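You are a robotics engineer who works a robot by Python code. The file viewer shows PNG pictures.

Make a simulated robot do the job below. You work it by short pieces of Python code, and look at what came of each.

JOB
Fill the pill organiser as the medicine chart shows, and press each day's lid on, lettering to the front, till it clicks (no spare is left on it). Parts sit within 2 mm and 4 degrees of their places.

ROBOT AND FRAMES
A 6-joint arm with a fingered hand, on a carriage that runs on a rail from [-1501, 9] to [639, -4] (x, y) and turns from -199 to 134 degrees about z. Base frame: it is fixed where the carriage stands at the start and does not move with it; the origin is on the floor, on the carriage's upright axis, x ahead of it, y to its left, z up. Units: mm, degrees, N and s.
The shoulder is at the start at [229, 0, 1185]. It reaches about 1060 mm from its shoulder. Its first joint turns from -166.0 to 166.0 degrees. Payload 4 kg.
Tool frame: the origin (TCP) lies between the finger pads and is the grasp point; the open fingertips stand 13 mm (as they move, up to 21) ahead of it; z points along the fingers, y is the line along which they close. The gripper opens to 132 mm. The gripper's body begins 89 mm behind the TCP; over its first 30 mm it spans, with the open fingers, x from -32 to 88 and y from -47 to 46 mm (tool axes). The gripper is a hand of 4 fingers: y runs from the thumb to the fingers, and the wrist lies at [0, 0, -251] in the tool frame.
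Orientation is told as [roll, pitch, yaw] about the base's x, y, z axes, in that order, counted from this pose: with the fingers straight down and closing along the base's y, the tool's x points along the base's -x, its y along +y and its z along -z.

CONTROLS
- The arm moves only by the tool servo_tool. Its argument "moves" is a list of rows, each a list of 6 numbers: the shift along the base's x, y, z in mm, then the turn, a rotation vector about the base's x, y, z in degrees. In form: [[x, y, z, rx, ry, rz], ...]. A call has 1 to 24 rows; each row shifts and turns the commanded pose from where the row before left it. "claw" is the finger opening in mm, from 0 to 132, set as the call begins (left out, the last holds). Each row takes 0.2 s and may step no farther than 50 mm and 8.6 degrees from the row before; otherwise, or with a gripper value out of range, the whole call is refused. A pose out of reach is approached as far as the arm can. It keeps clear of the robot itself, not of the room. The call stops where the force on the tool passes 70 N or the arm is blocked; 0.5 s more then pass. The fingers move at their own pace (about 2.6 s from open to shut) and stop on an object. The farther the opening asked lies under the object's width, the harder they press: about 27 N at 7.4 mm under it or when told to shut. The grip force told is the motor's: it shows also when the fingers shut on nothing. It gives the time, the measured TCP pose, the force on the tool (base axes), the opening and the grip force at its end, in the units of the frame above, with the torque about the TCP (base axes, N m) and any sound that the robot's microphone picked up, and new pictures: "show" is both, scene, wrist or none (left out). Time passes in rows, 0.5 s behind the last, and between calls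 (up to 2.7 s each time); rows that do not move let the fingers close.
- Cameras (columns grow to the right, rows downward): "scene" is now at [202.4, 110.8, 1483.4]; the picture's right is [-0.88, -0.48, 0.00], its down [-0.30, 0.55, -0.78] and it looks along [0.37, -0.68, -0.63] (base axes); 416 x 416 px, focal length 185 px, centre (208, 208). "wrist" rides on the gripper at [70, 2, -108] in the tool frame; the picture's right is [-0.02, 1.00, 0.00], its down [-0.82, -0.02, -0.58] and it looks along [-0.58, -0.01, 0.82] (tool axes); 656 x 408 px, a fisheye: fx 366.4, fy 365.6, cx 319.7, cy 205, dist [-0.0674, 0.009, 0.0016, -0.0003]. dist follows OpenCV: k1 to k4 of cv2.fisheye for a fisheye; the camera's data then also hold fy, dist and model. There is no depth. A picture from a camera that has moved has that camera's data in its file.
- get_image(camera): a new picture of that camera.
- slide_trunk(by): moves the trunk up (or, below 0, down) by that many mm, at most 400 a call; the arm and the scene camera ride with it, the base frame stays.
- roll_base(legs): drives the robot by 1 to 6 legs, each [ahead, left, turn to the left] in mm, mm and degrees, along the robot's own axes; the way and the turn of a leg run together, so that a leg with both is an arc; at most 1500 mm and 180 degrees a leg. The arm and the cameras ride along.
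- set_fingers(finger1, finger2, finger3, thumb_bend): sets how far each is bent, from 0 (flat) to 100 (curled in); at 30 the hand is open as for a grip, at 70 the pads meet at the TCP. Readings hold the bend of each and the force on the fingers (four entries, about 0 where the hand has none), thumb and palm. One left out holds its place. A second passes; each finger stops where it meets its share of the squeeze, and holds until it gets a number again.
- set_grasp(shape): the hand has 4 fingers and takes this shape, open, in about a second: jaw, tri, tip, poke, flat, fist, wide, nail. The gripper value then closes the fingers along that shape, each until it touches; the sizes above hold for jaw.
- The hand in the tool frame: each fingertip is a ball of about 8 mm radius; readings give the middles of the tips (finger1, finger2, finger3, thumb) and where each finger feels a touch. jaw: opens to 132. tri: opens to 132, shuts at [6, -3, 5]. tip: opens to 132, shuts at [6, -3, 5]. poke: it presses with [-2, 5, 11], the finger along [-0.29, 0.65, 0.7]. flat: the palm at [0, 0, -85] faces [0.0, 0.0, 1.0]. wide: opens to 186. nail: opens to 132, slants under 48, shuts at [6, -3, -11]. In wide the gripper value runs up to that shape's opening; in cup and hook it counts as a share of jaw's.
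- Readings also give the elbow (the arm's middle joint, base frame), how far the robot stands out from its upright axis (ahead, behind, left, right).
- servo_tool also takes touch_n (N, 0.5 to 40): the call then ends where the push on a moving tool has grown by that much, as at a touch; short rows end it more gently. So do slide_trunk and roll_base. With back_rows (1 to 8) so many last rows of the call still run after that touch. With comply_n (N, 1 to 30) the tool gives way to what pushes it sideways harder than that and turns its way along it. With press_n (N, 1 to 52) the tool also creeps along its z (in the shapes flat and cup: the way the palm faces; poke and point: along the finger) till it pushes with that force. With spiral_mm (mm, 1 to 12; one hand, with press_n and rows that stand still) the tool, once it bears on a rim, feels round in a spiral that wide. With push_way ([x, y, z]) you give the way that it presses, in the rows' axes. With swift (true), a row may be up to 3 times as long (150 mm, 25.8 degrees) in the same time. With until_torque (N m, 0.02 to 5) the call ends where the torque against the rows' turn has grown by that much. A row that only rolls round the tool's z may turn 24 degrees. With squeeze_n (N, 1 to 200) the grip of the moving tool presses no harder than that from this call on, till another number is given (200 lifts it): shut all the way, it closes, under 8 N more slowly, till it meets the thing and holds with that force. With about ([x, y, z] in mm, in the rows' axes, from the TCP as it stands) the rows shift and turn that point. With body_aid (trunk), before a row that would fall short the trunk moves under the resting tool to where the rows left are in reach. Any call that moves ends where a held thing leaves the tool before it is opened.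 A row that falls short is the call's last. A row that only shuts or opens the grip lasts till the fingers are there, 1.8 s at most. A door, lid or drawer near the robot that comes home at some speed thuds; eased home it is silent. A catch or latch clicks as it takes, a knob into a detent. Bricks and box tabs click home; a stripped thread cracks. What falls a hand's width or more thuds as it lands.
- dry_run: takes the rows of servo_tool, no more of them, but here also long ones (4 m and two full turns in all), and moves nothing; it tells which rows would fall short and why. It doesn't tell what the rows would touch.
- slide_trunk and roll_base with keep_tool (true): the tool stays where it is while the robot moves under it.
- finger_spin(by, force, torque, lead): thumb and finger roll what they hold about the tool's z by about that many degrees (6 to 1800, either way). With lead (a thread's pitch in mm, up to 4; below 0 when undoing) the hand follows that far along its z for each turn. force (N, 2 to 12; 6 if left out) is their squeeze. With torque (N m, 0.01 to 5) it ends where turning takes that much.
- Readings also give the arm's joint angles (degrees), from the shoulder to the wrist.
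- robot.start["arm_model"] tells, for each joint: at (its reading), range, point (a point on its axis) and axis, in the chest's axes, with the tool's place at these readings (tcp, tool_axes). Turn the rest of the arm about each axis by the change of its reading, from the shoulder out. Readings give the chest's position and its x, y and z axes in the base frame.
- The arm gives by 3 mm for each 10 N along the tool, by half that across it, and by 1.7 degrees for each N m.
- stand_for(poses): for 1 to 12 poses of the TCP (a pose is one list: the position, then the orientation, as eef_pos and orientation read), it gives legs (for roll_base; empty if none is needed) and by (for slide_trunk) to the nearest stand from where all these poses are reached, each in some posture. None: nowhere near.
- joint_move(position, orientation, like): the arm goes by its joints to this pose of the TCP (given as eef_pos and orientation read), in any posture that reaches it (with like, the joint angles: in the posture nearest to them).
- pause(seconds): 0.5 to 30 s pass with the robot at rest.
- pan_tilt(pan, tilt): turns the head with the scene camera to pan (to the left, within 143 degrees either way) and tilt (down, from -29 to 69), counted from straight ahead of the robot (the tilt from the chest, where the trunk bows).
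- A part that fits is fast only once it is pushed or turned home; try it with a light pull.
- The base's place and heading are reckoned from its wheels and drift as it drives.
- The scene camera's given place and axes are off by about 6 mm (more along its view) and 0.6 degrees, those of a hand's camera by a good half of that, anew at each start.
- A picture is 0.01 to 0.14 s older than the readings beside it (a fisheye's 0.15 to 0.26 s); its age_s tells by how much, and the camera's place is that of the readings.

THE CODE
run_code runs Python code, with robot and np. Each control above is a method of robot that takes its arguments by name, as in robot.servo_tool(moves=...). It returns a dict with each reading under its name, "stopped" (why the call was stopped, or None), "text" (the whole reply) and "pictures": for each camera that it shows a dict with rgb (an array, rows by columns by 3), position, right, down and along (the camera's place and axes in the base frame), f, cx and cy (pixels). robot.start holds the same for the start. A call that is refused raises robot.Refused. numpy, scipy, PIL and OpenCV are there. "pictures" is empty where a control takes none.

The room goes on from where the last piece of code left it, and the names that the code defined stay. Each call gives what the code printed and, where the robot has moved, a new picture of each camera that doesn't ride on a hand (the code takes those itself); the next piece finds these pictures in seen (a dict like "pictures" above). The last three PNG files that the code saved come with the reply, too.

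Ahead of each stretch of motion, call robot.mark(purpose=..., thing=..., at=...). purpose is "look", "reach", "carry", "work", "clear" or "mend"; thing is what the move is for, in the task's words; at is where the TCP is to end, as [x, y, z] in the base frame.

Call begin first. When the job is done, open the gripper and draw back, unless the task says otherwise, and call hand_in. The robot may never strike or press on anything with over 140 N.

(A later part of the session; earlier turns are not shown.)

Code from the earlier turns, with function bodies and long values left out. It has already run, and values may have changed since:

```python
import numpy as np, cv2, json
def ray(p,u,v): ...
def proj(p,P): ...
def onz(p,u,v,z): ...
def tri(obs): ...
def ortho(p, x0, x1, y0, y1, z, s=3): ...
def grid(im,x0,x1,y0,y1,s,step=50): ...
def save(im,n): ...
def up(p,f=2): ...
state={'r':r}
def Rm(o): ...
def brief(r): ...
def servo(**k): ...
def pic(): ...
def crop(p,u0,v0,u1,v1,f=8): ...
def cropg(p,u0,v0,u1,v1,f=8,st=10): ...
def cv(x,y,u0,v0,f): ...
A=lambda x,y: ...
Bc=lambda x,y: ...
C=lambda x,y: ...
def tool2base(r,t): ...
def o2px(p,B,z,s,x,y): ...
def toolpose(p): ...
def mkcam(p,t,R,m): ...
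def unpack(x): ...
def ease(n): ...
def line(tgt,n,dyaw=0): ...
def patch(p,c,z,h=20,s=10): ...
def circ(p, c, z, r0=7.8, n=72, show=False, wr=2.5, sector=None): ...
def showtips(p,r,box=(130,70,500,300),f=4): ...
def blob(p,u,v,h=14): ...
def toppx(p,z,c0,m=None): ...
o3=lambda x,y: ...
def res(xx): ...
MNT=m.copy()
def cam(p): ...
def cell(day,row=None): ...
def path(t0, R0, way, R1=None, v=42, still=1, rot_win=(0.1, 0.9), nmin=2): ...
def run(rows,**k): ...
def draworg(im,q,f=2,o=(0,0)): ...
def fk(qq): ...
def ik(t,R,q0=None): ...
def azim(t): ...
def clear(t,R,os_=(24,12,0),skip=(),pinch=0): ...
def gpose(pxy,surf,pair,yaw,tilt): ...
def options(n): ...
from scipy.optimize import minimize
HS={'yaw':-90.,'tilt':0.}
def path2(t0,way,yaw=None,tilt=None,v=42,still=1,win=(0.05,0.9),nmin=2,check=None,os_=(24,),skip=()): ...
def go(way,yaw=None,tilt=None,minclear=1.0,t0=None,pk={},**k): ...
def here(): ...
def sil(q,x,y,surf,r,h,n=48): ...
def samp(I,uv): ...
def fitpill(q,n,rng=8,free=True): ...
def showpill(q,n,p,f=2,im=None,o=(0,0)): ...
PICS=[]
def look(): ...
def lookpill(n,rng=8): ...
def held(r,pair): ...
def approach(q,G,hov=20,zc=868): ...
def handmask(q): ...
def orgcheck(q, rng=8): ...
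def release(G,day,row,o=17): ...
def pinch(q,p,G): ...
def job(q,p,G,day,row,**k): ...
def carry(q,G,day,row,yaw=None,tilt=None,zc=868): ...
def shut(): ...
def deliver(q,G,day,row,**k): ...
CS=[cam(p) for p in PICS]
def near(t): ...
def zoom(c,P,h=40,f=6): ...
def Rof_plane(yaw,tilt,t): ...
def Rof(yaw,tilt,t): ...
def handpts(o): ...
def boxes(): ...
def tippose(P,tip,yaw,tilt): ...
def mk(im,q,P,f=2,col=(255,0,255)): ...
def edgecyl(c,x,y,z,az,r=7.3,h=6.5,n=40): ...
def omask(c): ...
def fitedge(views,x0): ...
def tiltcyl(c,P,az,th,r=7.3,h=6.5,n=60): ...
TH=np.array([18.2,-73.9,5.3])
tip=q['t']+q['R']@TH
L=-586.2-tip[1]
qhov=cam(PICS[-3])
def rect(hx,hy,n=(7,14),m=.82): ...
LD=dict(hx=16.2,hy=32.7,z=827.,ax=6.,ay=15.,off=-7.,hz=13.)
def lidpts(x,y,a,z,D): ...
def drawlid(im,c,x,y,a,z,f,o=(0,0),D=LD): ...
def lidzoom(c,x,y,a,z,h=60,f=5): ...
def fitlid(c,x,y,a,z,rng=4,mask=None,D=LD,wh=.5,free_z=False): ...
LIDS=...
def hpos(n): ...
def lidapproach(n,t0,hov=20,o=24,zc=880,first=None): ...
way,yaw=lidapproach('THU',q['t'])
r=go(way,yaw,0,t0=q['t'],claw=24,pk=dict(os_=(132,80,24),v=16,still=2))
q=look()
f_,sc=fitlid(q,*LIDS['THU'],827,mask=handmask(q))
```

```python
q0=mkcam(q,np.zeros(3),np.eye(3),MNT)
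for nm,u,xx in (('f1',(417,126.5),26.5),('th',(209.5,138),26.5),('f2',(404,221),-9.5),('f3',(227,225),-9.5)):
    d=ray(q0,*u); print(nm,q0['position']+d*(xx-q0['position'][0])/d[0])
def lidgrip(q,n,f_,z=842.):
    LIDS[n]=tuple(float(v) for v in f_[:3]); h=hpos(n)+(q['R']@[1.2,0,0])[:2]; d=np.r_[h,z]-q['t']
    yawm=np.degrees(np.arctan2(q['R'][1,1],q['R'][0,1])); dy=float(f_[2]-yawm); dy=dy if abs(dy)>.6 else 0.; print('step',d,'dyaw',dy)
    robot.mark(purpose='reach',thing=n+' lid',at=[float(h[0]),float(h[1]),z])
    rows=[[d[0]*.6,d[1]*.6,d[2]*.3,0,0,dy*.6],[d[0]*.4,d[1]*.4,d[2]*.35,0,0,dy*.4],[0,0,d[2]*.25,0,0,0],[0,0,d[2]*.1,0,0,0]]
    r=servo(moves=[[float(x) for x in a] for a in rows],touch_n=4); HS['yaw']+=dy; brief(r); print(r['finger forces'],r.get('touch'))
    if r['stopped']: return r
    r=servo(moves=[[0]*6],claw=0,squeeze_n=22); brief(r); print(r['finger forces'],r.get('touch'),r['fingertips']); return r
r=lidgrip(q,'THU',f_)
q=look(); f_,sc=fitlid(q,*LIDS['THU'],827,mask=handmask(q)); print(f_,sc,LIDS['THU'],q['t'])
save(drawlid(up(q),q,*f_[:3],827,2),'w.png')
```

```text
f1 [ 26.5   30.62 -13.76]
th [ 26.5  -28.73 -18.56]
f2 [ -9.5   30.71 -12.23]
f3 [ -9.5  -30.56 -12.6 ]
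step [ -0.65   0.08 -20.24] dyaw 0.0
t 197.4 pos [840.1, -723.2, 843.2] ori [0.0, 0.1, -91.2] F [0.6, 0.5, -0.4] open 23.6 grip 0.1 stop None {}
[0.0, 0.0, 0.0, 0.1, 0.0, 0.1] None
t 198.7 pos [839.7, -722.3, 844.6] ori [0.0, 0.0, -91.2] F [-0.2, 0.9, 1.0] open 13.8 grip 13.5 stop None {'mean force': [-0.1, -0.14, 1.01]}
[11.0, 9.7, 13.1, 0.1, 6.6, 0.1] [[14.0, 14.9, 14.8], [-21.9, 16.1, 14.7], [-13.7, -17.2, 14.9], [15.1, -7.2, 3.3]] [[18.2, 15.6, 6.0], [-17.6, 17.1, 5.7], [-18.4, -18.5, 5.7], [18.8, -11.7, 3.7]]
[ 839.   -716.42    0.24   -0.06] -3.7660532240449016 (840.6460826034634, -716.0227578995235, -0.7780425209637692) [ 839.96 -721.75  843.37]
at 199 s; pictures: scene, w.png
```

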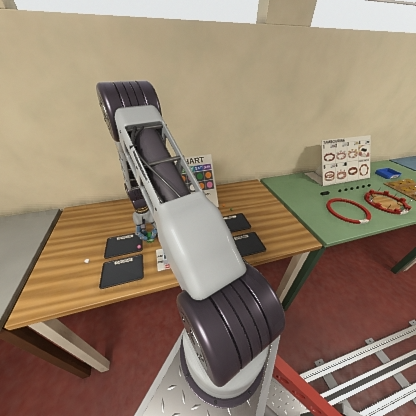

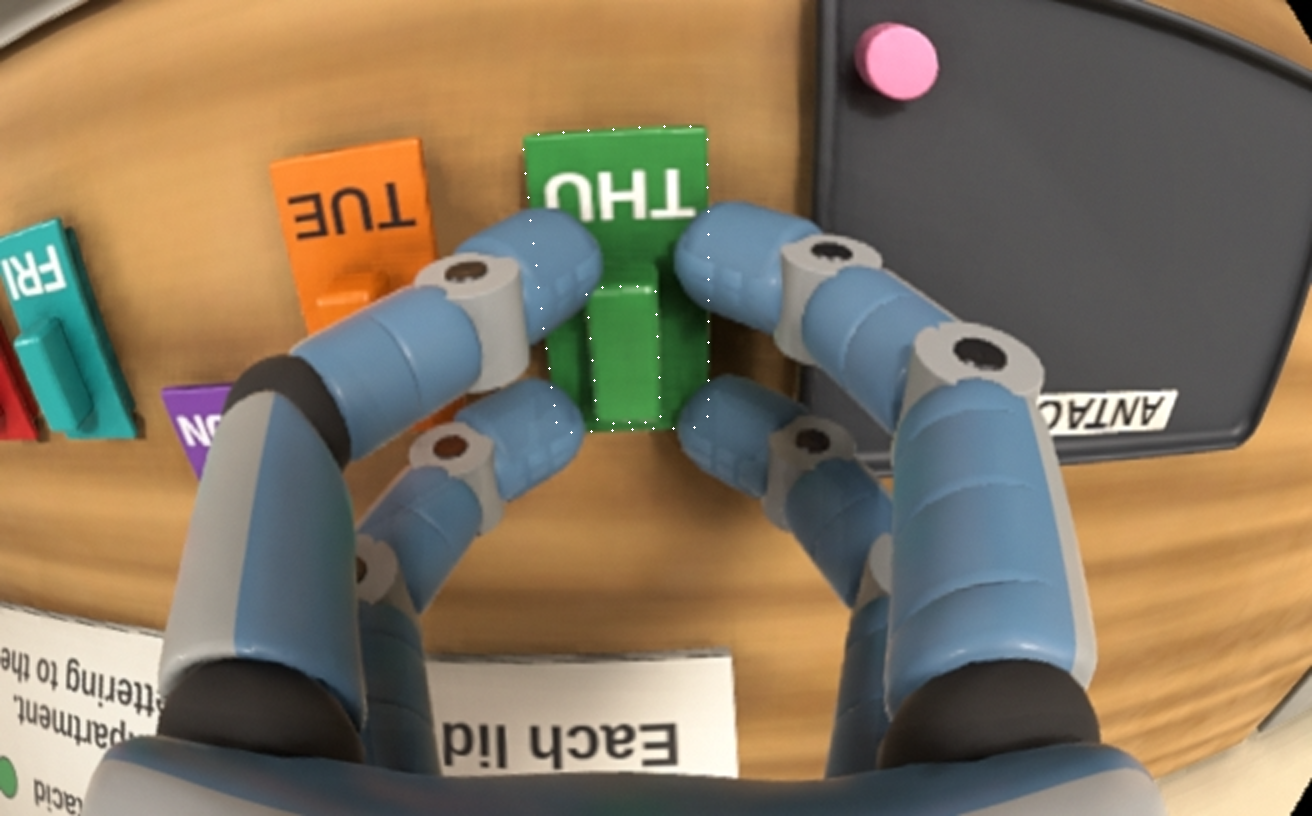

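```python
robot.mark(purpose='mend',thing='THU lid',at=[839.5,-722,845])
r=servo(moves=[[0]*6,[0]*6,[-.5,0,3.5,0,0,0]],claw=21); brief(r); print(r['finger forces'],r['fingertips'])
r=servo(moves=[[0]*6],claw=14); brief(r); print(r['finger forces'],r.get('touch'),r['fingertips'])
r=servo(moves=[[0,0,-1.3,0,0,0]]*4,touch_n=2.5); brief(r); print(r['finger forces'],r.get('touch'),r['fingertips'])
q=look(); f_,sc=fitlid(q,*f_[:3],827,mask=handmask(q)); print(f_,sc,q['t'])
save(drawlid(up(q),q,*f_[:3],827,2),'w.png')
```

```text
t 200.0 pos [839.2, -721.9, 845.3] ori [0.0, 0.1, -91.2] F [0.0, 0.4, -0.2] open 22.0 grip 0.1 stop None {}
[0.1, 0.0, 0.0, 0.1, 0.1, 0.0] [[18.3, 19.4, 5.5], [-18.1, 18.7, 5.8], [-18.5, -19.2, 3.9], [18.1, -18.3, 5.5]]
t 201.1 pos [839.3, -721.9, 845.0] ori [0.0, 0.1, -91.2] F [0.1, 0.1, -0.7] open 14.7 grip 5.8 stop None {'mean force': [-0.01, -0.08, 0.0]}
[4.8, 4.1, 4.4, 0.0, 4.6, 0.1] [[16.1, 6.1, 4.5], [-13.8, 7.0, 4.6], [-14.3, -6.5, 3.9], [14.9, -7.3, 4.3]] [[18.8, 11.1, 3.1], [-18.5, 11.4, 3.2], [-18.1, -9.6, 2.8], [18.7, -12.7, 4.1]]
t 202.3 pos [840.2, -722.2, 844.0] ori [0.0, 0.1, -91.2] F [-0.2, -1.2, 0.4] open 14.3 grip 1.7 stop stopped in row 3: the force on the tool changed by as much as was asked; the commanded pose now lies on the row's line, as far along as the tool got {}
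[0.2, 0.3, 0.0, 0.1, 0.4, 0.0] [None, None, None, [16.2, -7.6, 5.1]] [[18.1, 14.7, 5.3], [-18.0, 12.0, 4.6], [-18.2, -11.8, 3.8], [18.3, -14.6, 5.4]]
[ 839.75 -715.94    1.78   -0.09] -3.5390836964868932 [ 839.81 -722.02  844.42]
at 202 s; pictures: scene, w.png
```

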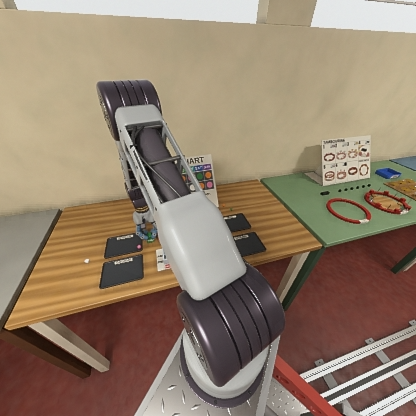

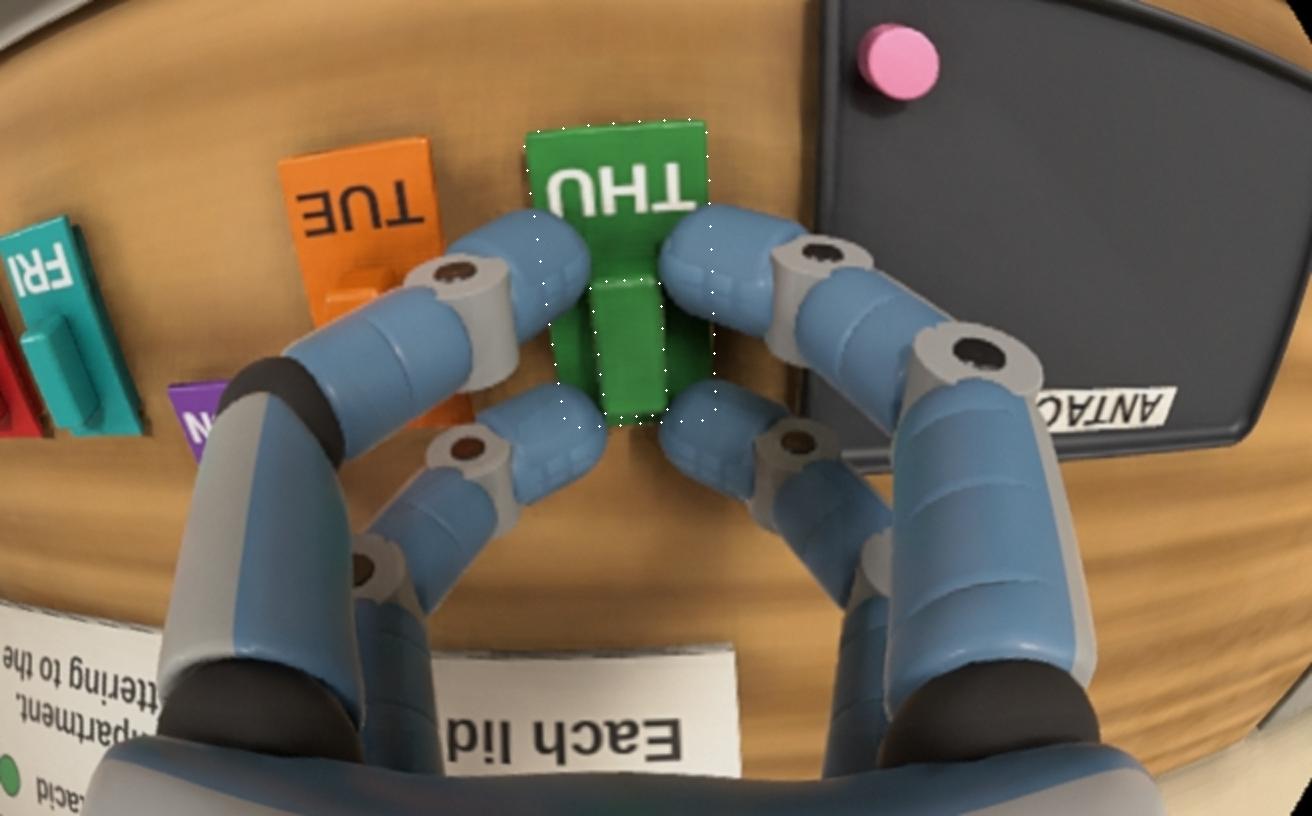

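```python
robot.mark(purpose='reach',thing='THU lid',at=[840,-722,844])
r=servo(moves=[[0]*6],claw=0,squeeze_n=22); brief(r); print(r['finger forces'],r.get('touch'),r['fingertips'])
q=look(); f_,sc=fitlid(q,*f_[:3],827,mask=handmask(q)); print(f_,sc,q['t'])
save(drawlid(up(q),q,*f_[:3],827,2),'w.png')
def lid_in_tool(q,f_,z): 
    P=q['R'].T@(np.r_[f_[:2],z]-q['t']); yawm=np.degrees(np.arctan2(q['R'][1,1],q['R'][0,1])); return P,f_[2]-yawm
print(lid_in_tool(q,f_,827))
```

```text
t 203.2 pos [840.2, -722.2, 844.0] ori [0.0, 0.1, -91.2] F [-0.6, -0.5, 0.3] open 9.1 grip 15.4 stop None {'mean force': [0.11, -0.24, 0.3]}
[10.9, 14.1, 13.6, 0.0, 12.1, 0.0] [[16.2, -1.1, 2.2], [-15.9, 2.7, 1.6], [-17.0, 1.0, 2.3], [14.8, -5.9, 3.1]] [[17.7, 3.0, 1.0], [-18.0, 7.2, 3.1], [-18.4, -4.3, 1.7], [20.2, -8.4, 2.6]]
[ 838.28 -717.91   -0.12   -0.  ] -2.4295316237727484 [ 839.86 -722.07  844.37]
(array([ 4.12, -1.66, 17.37]), np.float64(1.0944842101694507))
at 203 s; pictures: scene, w.png
```

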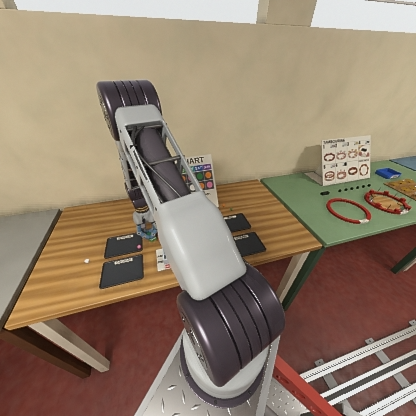

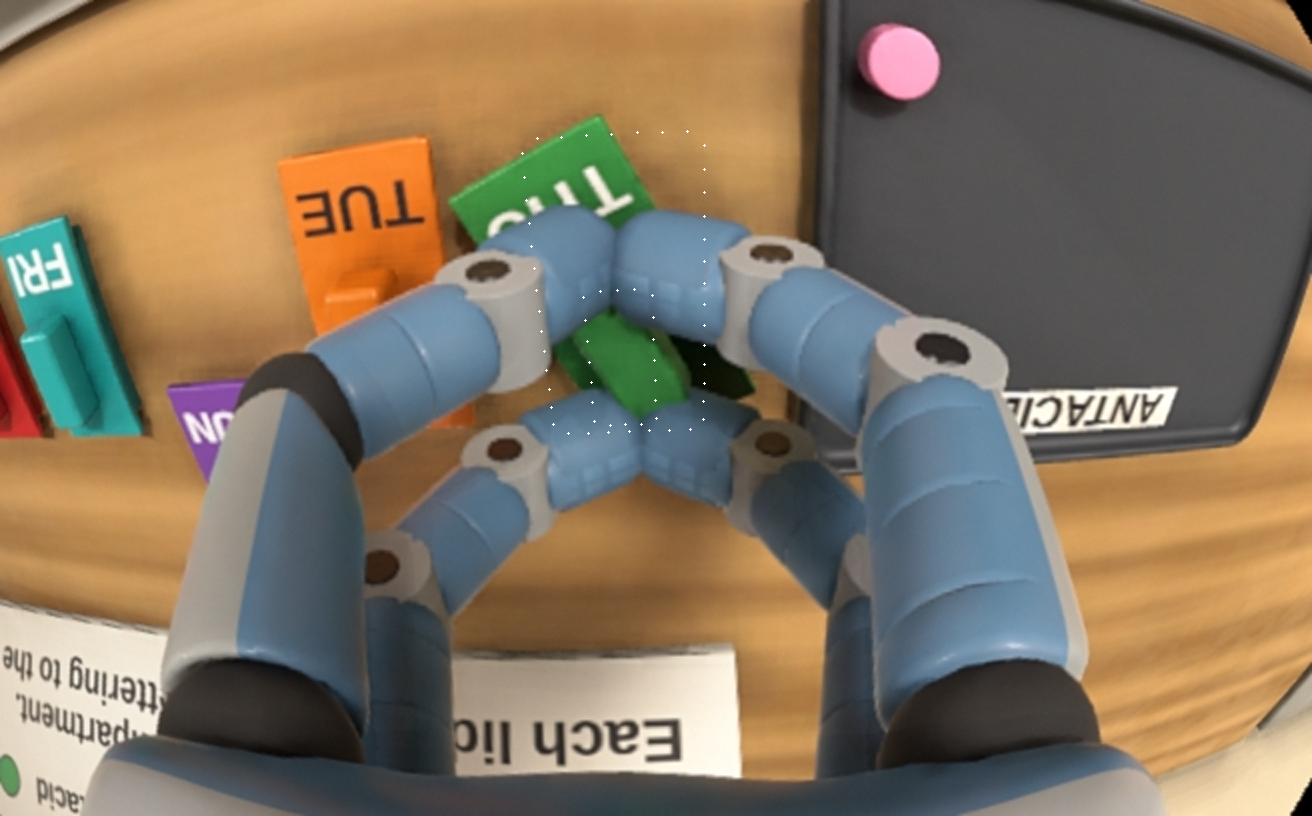

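```python
A_=onz(q,449/2-.25,200/2-.25,827); B_=onz(q,602/2-.25,116/2-.25,827); a=np.degrees(np.arctan2(B_[1]-A_[1],B_[0]-A_[0])); cen=(A_+B_)[:2]/2-32.7*np.array([-np.sin(np.radians(a)),np.cos(np.radians(a))])
print(A_,B_,np.linalg.norm(B_-A_),a,cen); LIDS['THU']=(float(cen[0]),float(cen[1]),float(a))
def handpts(o):
    yt=o/2+8; P=[]; sl=np.interp(o,[0,22,58,132],[14,13,10,-8]); up_=np.sqrt(23**2-sl**2)
    for sx in (1,-1):
        for sy in (1,-1):
            ch=np.array([[18*sx,sy*yt,5],[18*sx,sy*(yt+sl),5-up_],[18*sx,sy*np.interp(o,[0,22,58,132],[38,43,53,56]),-45],[18*sx,sy*40,-95]])
            for a_,b_,r_ in zip(ch[:-1],ch[1:],(8.5,9.5,12)):
                for u in np.linspace(0,1,5): P.append([*(a_+(b_-a_)*u),r_,sx])
    return np.array(P+[[70,0,-108,24,0],[70,30,-108,20,0],[70,-30,-108,20,0]])
PIN=-3.0   # pinch point along the lid, from its centre
def lidT(L,z):
    a=np.radians(L[2]); f=np.array([-np.sin(a),np.cos(a)]); return np.r_[np.array(L[:2])+f*(PIN-18),z]
T=lidT(LIDS['THU'],844.); yaw=-90+LIDS['THU'][2]; print(T,yaw,clear(T,Rof(yaw,0,T),(22,10,0),skip=('THU','THUh')))
robot.mark(purpose='mend',thing='THU lid',at=list(map(float,T)))
r=servo(moves=[[0]*6],claw=24); brief(r); print(r['finger forces'])
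rows,info=path2(q['t']+[0,0,8],[q['t']+[0,0,20],T+[0,0,21]],yaw,0,win=(.4,1.0)); print(info['n'],info['clear'])
r=run([[0,0,8,0,0,0]]+rows); HS['yaw']=yaw; brief(r)
q=look(); f_,sc=fitlid(q,*LIDS['THU'],827,mask=handmask(q)); print(f_,sc,q['t'])
save(drawlid(drawlid(up(q),q,*f_[:3],827,2),q,*LIDS['TUE'],827,2),'w.png')
```

```text
[ 807.49 -695.57  827.  ] [ 836.9  -681.81  827.  ] 32.46856400607399 25.07313275383275 [ 836.05 -718.3 ]
[ 844.95 -737.33  844.  ] -64.92686724616725 (5.5, 'antrim1')
t 204.1 pos [840.2, -722.2, 844.1] ori [0.0, 0.1, -91.2] F [-0.2, 0.1, 0.7] open 26.3 grip 0.0 stop None {'mean force': [0.07, -0.06, -0.12]}
[0.1, 0.1, 0.1, 0.0, 0.0, 0.0]
8 (5.1, 'THUh')
t 206.6 pos [843.4, -737.2, 866.6] ori [0.0, 0.0, -64.8] F [0.6, 0.3, 0.2] open 25.9 grip 0.2 stop None {'mean force': [0.17, 0.3, 0.1]}
[ 834.98 -716.75   37.83   -0.01] -5.191221013805486 [ 843.74 -736.92  866.18]
at 207 s; pictures: scene, w.png
```

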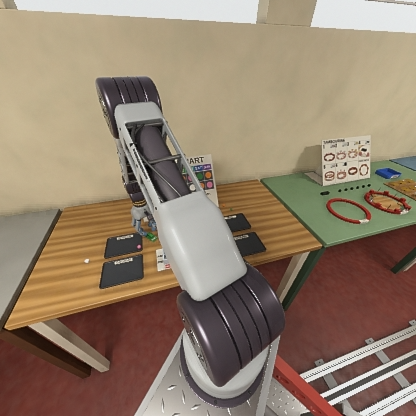

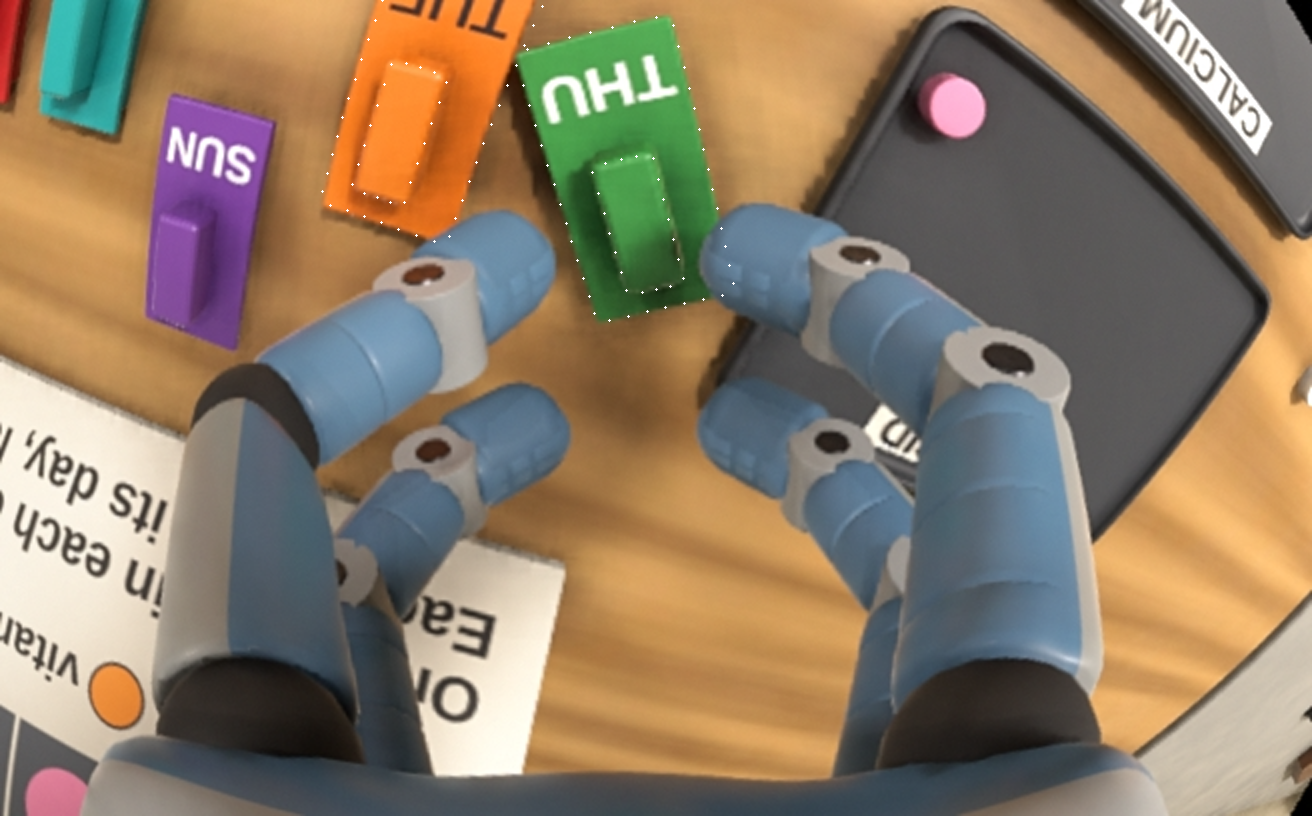

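```python
def yawof(q): return float(np.degrees(np.arctan2(q['R'][1,1],q['R'][0,1])))
def liddown(q,n,f_,claw=None):
    LIDS[n]=tuple(float(v) for v in f_[:3]); T=lidT(LIDS[n],847.5); T[:2]+=(q['R']@[1.2,0,0])[:2]; d=T-q['t']
    dy=float(f_[2]-yawof(q)); dy=dy if abs(dy)>.6 else 0.; print('step',d,'dyaw',dy)
    robot.mark(purpose='reach',thing=n+' lid',at=[float(T[0]),float(T[1]),844.])
    if abs(dy)>3:
        pre=[[d[0]*.35,d[1]*.35,d[2]*.1,0,0,dy*.35],[d[0]*.4,d[1]*.4,d[2]*.15,0,0,dy*.4],[d[0]*.25,d[1]*.25,d[2]*.15,0,0,dy*.25],[0,0,d[2]*.3,0,0,0],[0,0,d[2]*.3,0,0,0]]
    else: pre=[[d[0]*.6,d[1]*.6,d[2]*.2,0,0,dy*.6],[d[0]*.4,d[1]*.4,d[2]*.25,0,0,dy*.4],[0,0,d[2]*.3,0,0,0],[0,0,d[2]*.25,0,0,0]]
    k={} if claw is None else dict(claw=claw)
    r=servo(moves=[[float(x) for x in a] for a in pre+[[0,0,-1.5,0,0,0]]*3],touch_n=2.5,**k); HS['yaw']+=dy; brief(r); print(r['finger forces'],r.get('touch'),r['fingertips']); return r
r=liddown(q,'THU',f_,17)
q=look(); f_,sc=fitlid(q,*LIDS['THU'],827,mask=handmask(q)); print(f_,sc,q['t'],lid_in_tool(q,f_,827))
save(drawlid(up(q),q,*f_[:3],827,2),'w.png')
```

```text
step [  3.61   4.67 -18.68] dyaw 12.709179292295133
t 208.6 pos [847.3, -733.5, 844.0] ori [0.1, 0.0, -52.5] F [-0.8, -0.2, 1.0] open 17.7 grip 0.1 stop None {}
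[0.8, 0.1, 0.0, 0.0, 0.0, 0.1] [[17.4, 14.8, 13.8], None, None, None] [[18.2, 16.0, 5.2], [-17.8, 16.3, 4.8], [-18.4, -15.9, 4.8], [19.4, -16.7, 4.5]]
[ 835.58 -717.14   37.77   -0.06] -4.360055543383832 [ 847.84 -733.08  843.3 ] (array([20.13, -0.06, 16.27]), np.float64(0.2770574891285591))
at 209 s; pictures: scene, w.png
```

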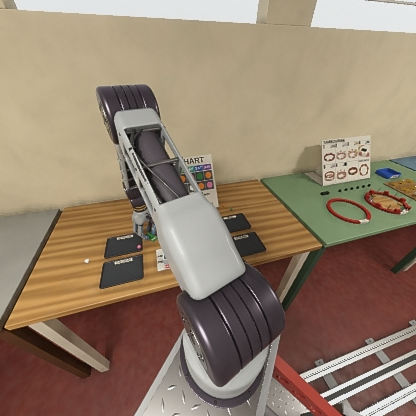

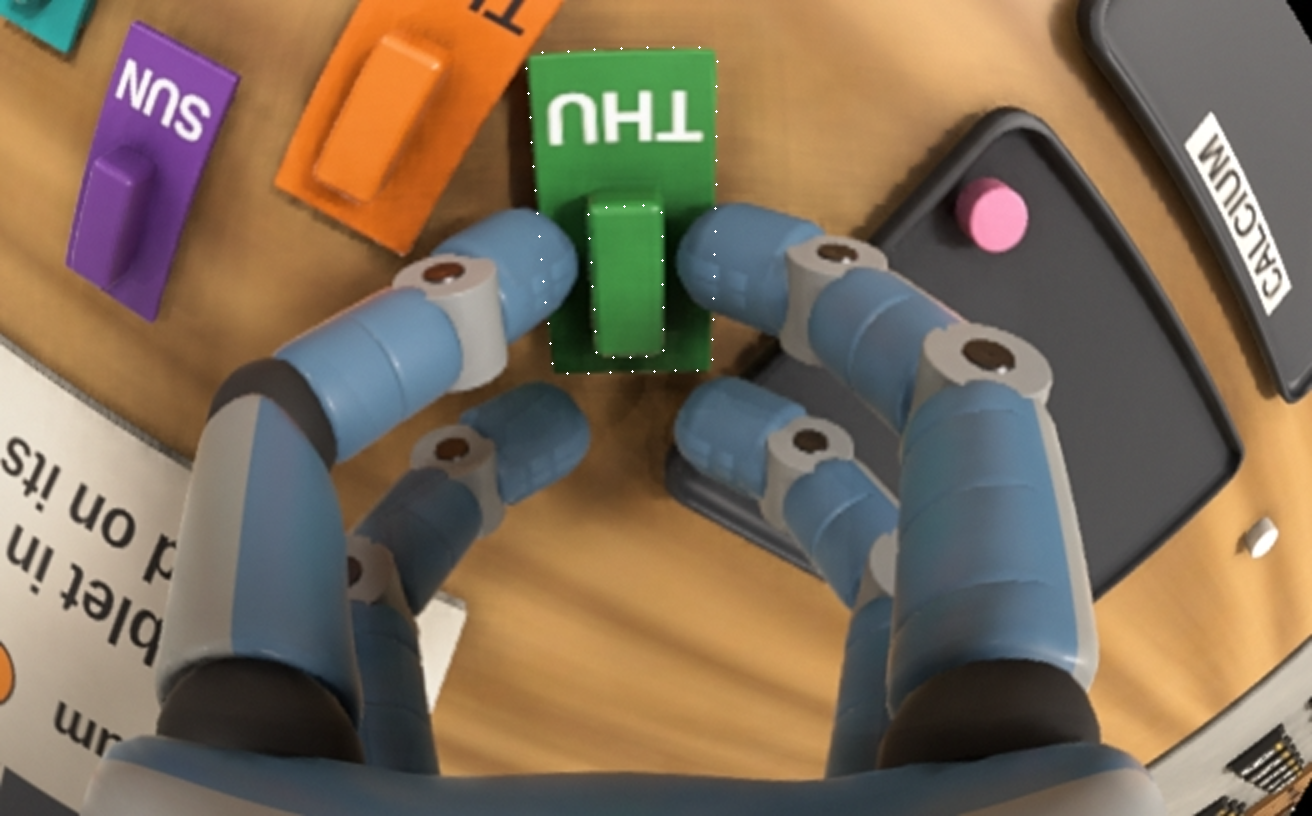

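```python
r=servo(moves=[[0]*6],claw=0,squeeze_n=12); brief(r); print(r['finger forces'],r.get('touch'),r['fingertips'])
q=look(); f_,sc=fitlid(q,*f_[:3],827,mask=handmask(q)); print(f_,sc,q['t'],lid_in_tool(q,f_,827))
save(drawlid(up(q),q,*f_[:3],827,2),'w.png')
```

```text
t 209.4 pos [847.4, -733.4, 844.2] ori [0.1, 0.0, -52.5] F [-0.1, 0.5, 0.8] open 8.2 grip 0.0 stop None {'mean force': [0.13, 0.17, 1.03]}
[0.6, 0.0, 0.0, 0.0, 0.8, 0.0] [[18.0, 12.7, 13.4], None, None, [15.3, -14.9, 13.3]] [[18.3, 14.6, 5.7], [-18.6, 6.7, 5.7], [-17.4, -9.2, 5.3], [18.9, -14.1, 5.2]]
[ 836.21 -716.42   38.72   -0.04] -4.030420620571882 [ 847.93 -732.97  843.49] (array([20.28,  0.75, 16.47]), np.float64(1.2269382581371318))
at 209 s; pictures: scene, w.png
```

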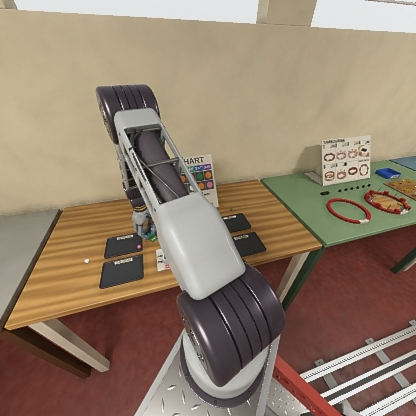

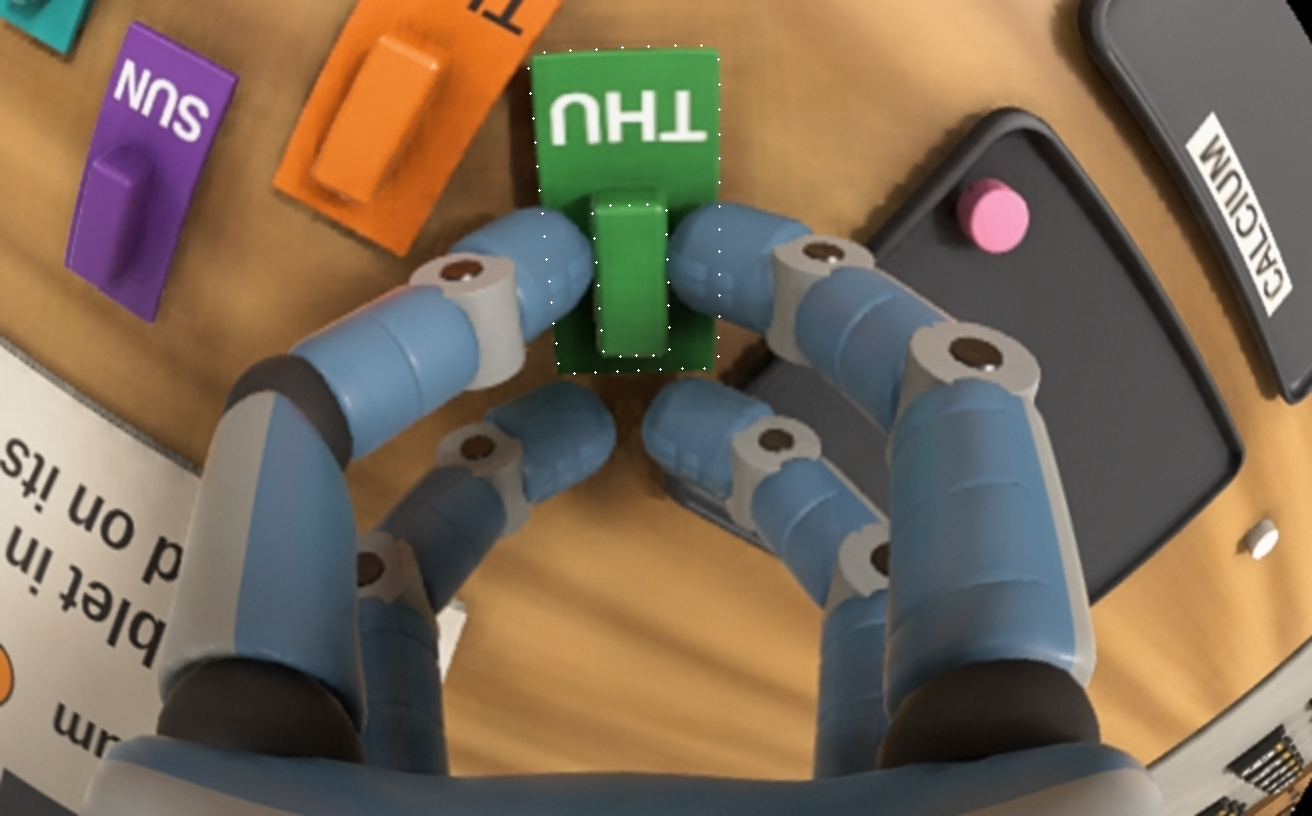

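```python
r=servo(moves=[[0]*6]*2,claw=0,squeeze_n=12); brief(r); print(r['finger forces'],r.get('touch'),r['fingertips'])
q=look(); f_,sc=fitlid(q,*f_[:3],827,mask=handmask(q)); print(f_,sc,q['t'],lid_in_tool(q,f_,827))
save(drawlid(up(q),q,*f_[:3],827,2),'w.png')
```

```text
t 210.2 pos [847.2, -733.4, 843.7] ori [0.1, 0.0, -52.5] F [-1.0, 0.7, -0.5] open 5.8 grip 12.4 stop None {'mean force': [0.29, 0.21, 0.66]}
[9.9, 0.1, 0.0, 0.1, 10.0, 0.0] [[17.5, 7.0, 5.0], None, None, [17.8, -6.3, 5.5]] [[17.3, 12.4, 3.8], [-17.2, 3.4, 4.6], [-18.1, -6.4, 5.3], [19.3, -11.2, 4.1]]
[ 836.03 -716.85   37.36    0.  ] -4.018745887989075 [ 847.79 -732.98  843.  ] (array([19.98,  0.46, 15.97]), np.float64(-0.13821669885160048))
at 210 s; pictures: scene, w.png
```

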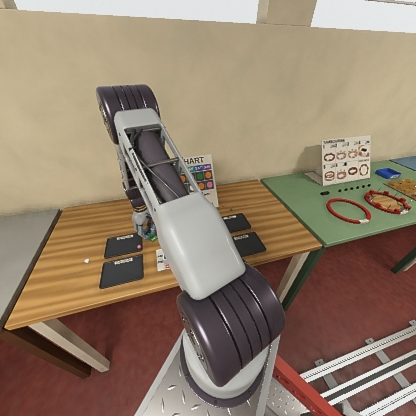

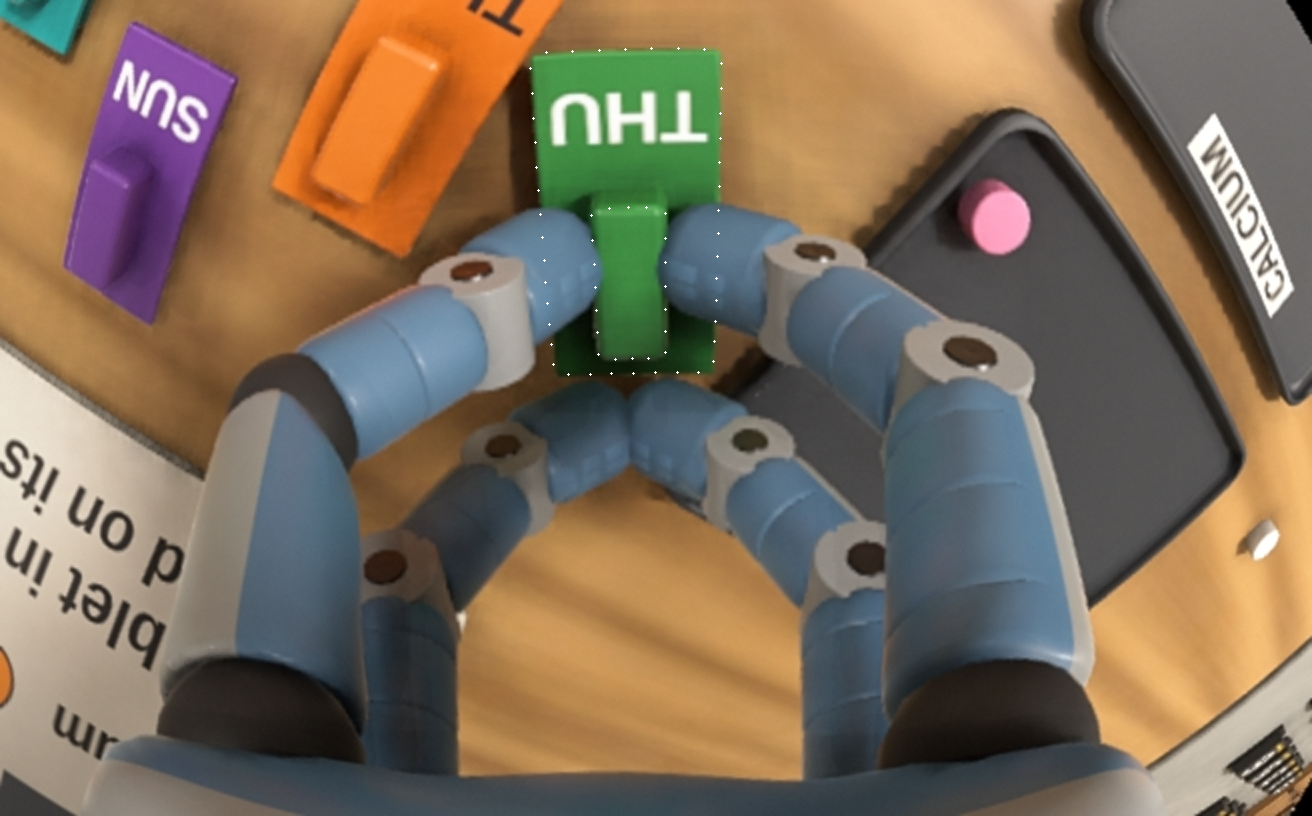

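```python
print(LD,PIN)
print(state['r']['text'])
q=look(); save(up(q),'a.png')
s_=robot.get_image(camera='scene')['pictures']['scene']; save(up(s_,3),'b.png')
```

```text
{'hx': 16.2, 'hy': 32.7, 'z': 827.0, 'ax': 6.0, 'ay': 14.5, 'off': -7.0, 'hz': 12.6} -3.0
time_s: 210.2
eef_pos: [847.2, -733.4, 843.7]
orientation: [0.1, 0.0, -52.5]
wrist_force: [-1.0, 0.7, -0.5]
mean force: [0.29, 0.21, 0.66]
moment: [0.0, 0.02, 0.01]
opening: 5.8
grip_force: 12.4
shape: jaw
bend: [68.0, 71.0, 71.0, 67.0]
finger forces: [9.9, 0.1, 0.0, 0.1, 10.0, 0.0]
fingertips: [[17.3, 12.4, 3.8], [-17.2, 3.4, 4.6], [-18.1, -6.4, 5.3], [19.3, -11.2, 4.1]]
touch: [[17.5, 7.0, 5.0], -, -, [17.8, -6.3, 5.5]]
joint angles: [28.8, 54.3, 0.0, 95.6, 0.1, 30.1, -111.5]
elbow: [782.5, -520.7, 1399.0]
joints allow a turn about the tool's z of: [280.0, -60.0]
trunk travel left (down, up): [-500.0, 128.0]
robot x, y, heading: [519.3, -2.0, -45.4]
stands out: [810.0, 1692.0, 337.0, 1678.0]
chest position: [684.2, -165.0, 1184.3]
chest axes: [[0.7062, -0.708, 0.0], [0.708, 0.7062, 0.0], [0.0, 0.0, 1.0]]
head pan, tilt: [-61.5, 39.1]
at 210 s; pictures: a.png, b.png
```

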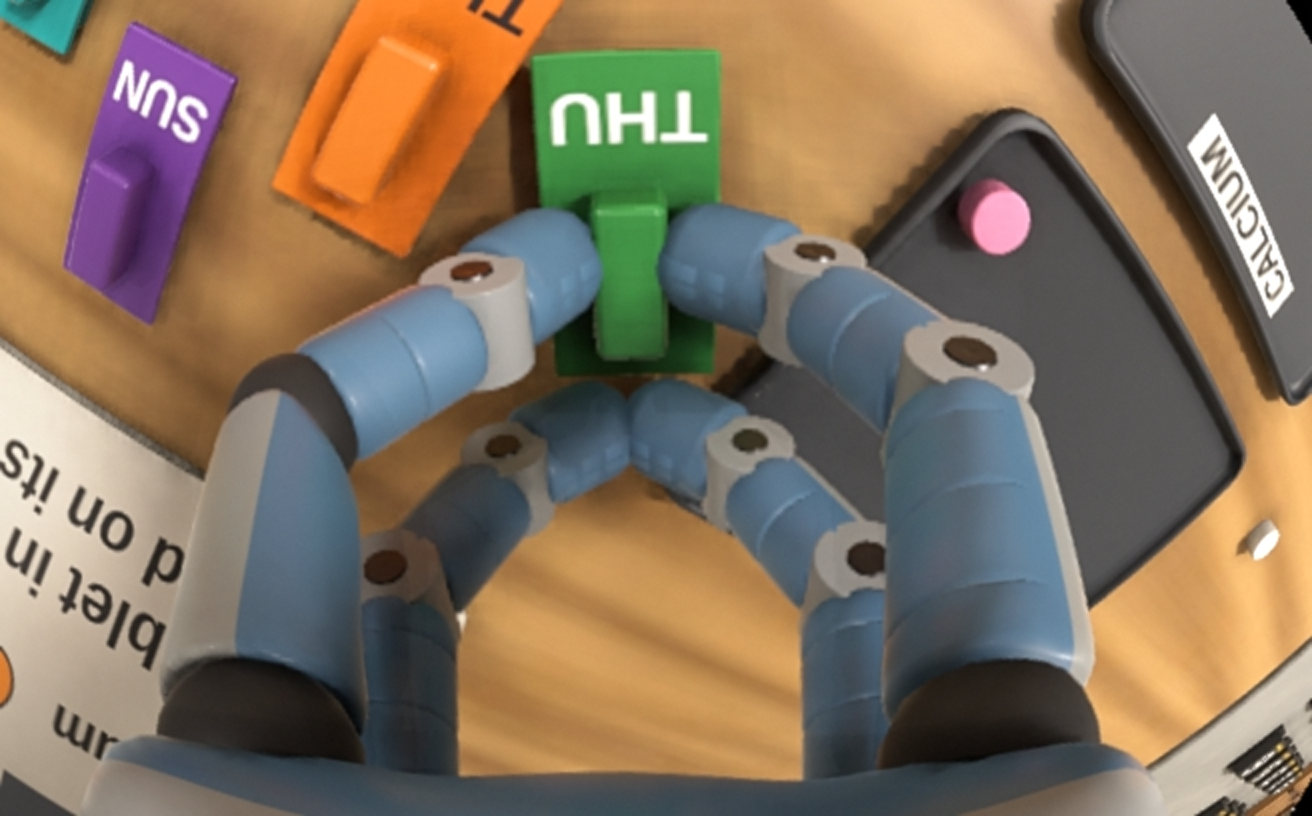

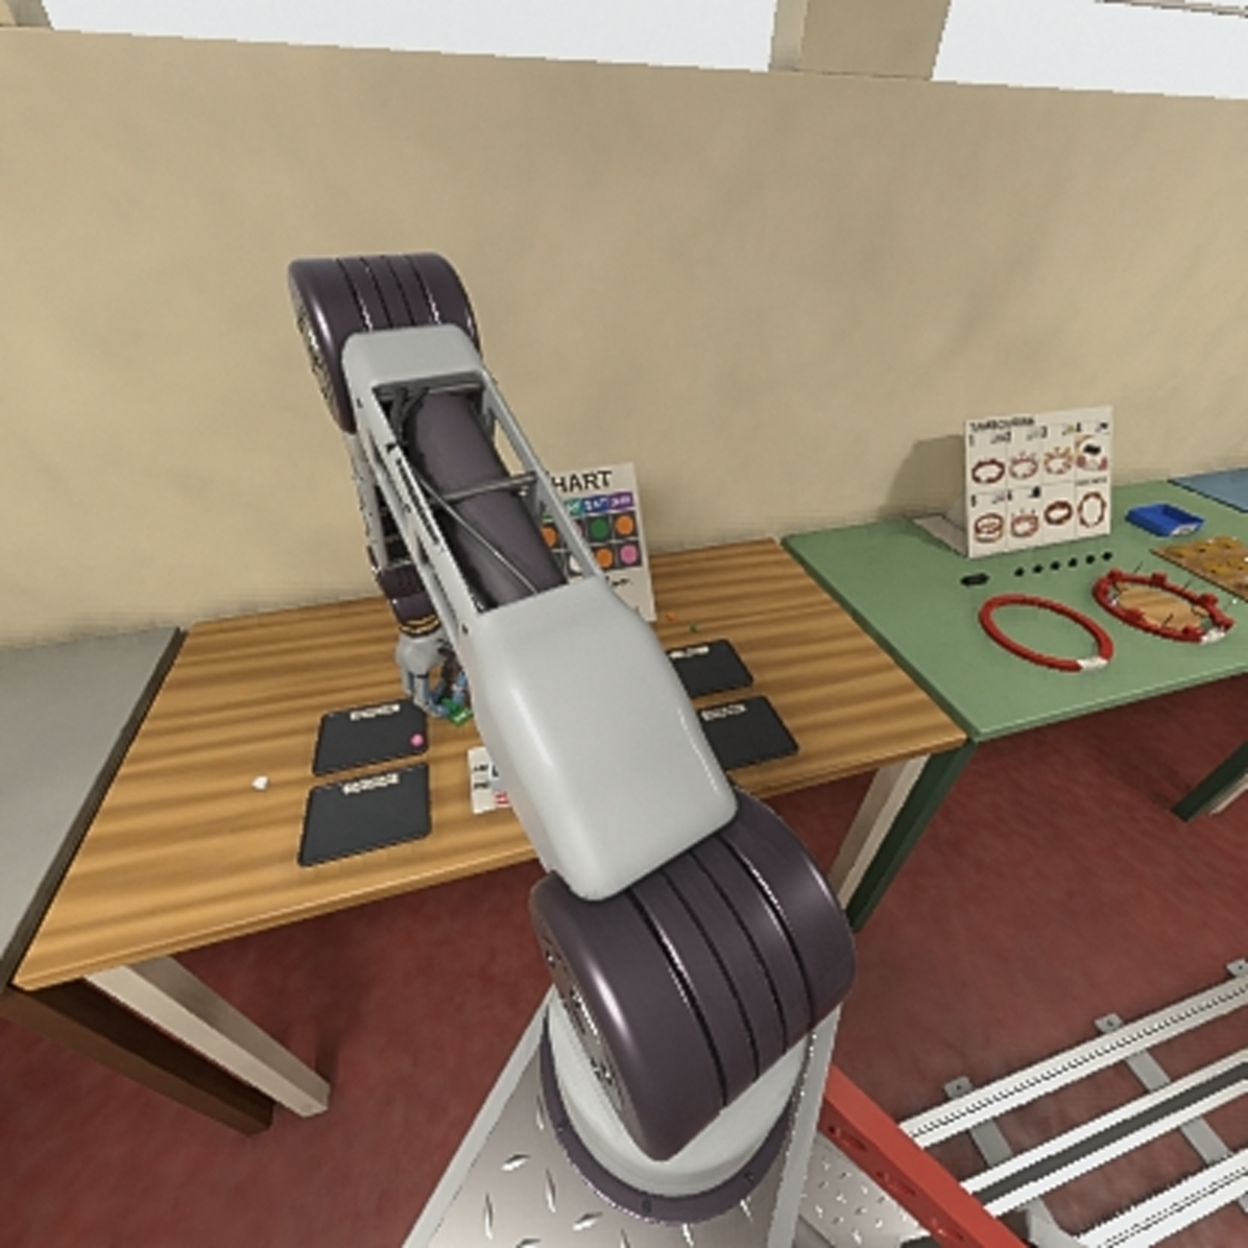

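```python
def hoverT(day,P,z,yaw):
    R=Rof(yaw,0,None if False else np.array([668,-596,880.])); return np.r_[cell(day)-(R@P)[:2],z]
Pl=np.array([20.,0.5,16.])
T=hoverT('THU',Pl,887.,-91.); print(T)
t0=q['t']
way=[[t0[0],t0[1],886.],[T[0]+25,T[1]-18,897.],T]
rows,info=path2(t0,way,-91.,0,still=2,win=(0.18,0.85),os_=(6,),skip=('THU','THUh'))
print(info['n'],info['clear']); print(np.round(info['pts'],1))
qq=None
for p,R in list(zip(info['pts'],info['Rs']))[::3]+[(info['end'],info['R'])]:
    qq=ik(p,R,qq); print(np.round(qq,1))
print(robot.dry_run(moves=rows)['text'])
```

```text
[ 667.75 -596.59  887.  ]
10 (8.1, 'antrim1')
[[ 847.8 -733.   843. ]
 [ 847.8 -733.   850.8]
 [ 846.7 -732.1  871.6]
 [ 825.  -715.6  887.1]
 [ 798.1 -695.   889.5]
 [ 771.1 -674.4  891.4]
 [ 744.2 -653.9  893.4]
 [ 717.2 -633.3  895.2]
 [ 690.2 -612.8  894.6]
 [ 673.8 -600.9  889.4]
 [ 667.8 -596.6  887. ]]
[  28.9   54.3   95.6    0.    30.1 -111.7]
[  30.6   47.7  101.3    0.    31.  -110. ]
[ 37.9  41.4 115.9   0.   22.7 -94.8]
[ 46.3  38.4 125.7   0.   15.8 -90.4]
[ 47.1  38.6 126.4   0.   15.1 -91.2]
every row is in reach
fingertips at the last pose, as now bent (base frame): [[680.0, -579.0, 883.0], [671.0, -614.0, 882.0], [661.0, -614.0, 882.0], [657.0, -577.0, 883.0]]
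at 210 s; pictures: scene
```

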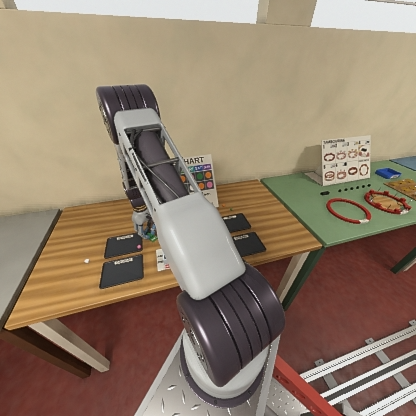

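```python
robot.mark(purpose='carry',thing='THU lid',at=[float(T[0]),float(T[1]),873.])
r=go(way,-91.,0,t0=t0,pk=dict(still=2,win=(0.18,0.85),os_=(6,),skip=('THU','THUh')))
brief(r); print(r['finger forces'],r['fingertips'],r['touch'])
q=look(); print(q['t'],yawof(q)); print(orgcheck(q))
save(draworg(up(q),q),'a.png')
```

```text
rows 10 clear (8.1, 'antrim1')
t 212.7 pos [666.0, -597.3, 887.8] ori [0.1, 0.3, -91.0] F [-0.5, -0.7, -0.4] open 5.8 grip 12.4 stop None {'mean force': [-0.51, 0.03, -0.29]}
[9.9, 0.0, 0.1, 0.1, 10.2, 0.0] [[17.3, 12.4, 3.8], [-17.2, 3.4, 4.6], [-18.1, -6.4, 5.3], [19.3, -11.2, 4.1]] [[18.1, 6.9, 4.0], None, None, [18.4, -6.2, 5.4]]
[ 666.99 -596.52  887.56] -1.0543236268171348
[-0.5  -1.   47.02]
at 213 s; pictures: scene, a.png
```

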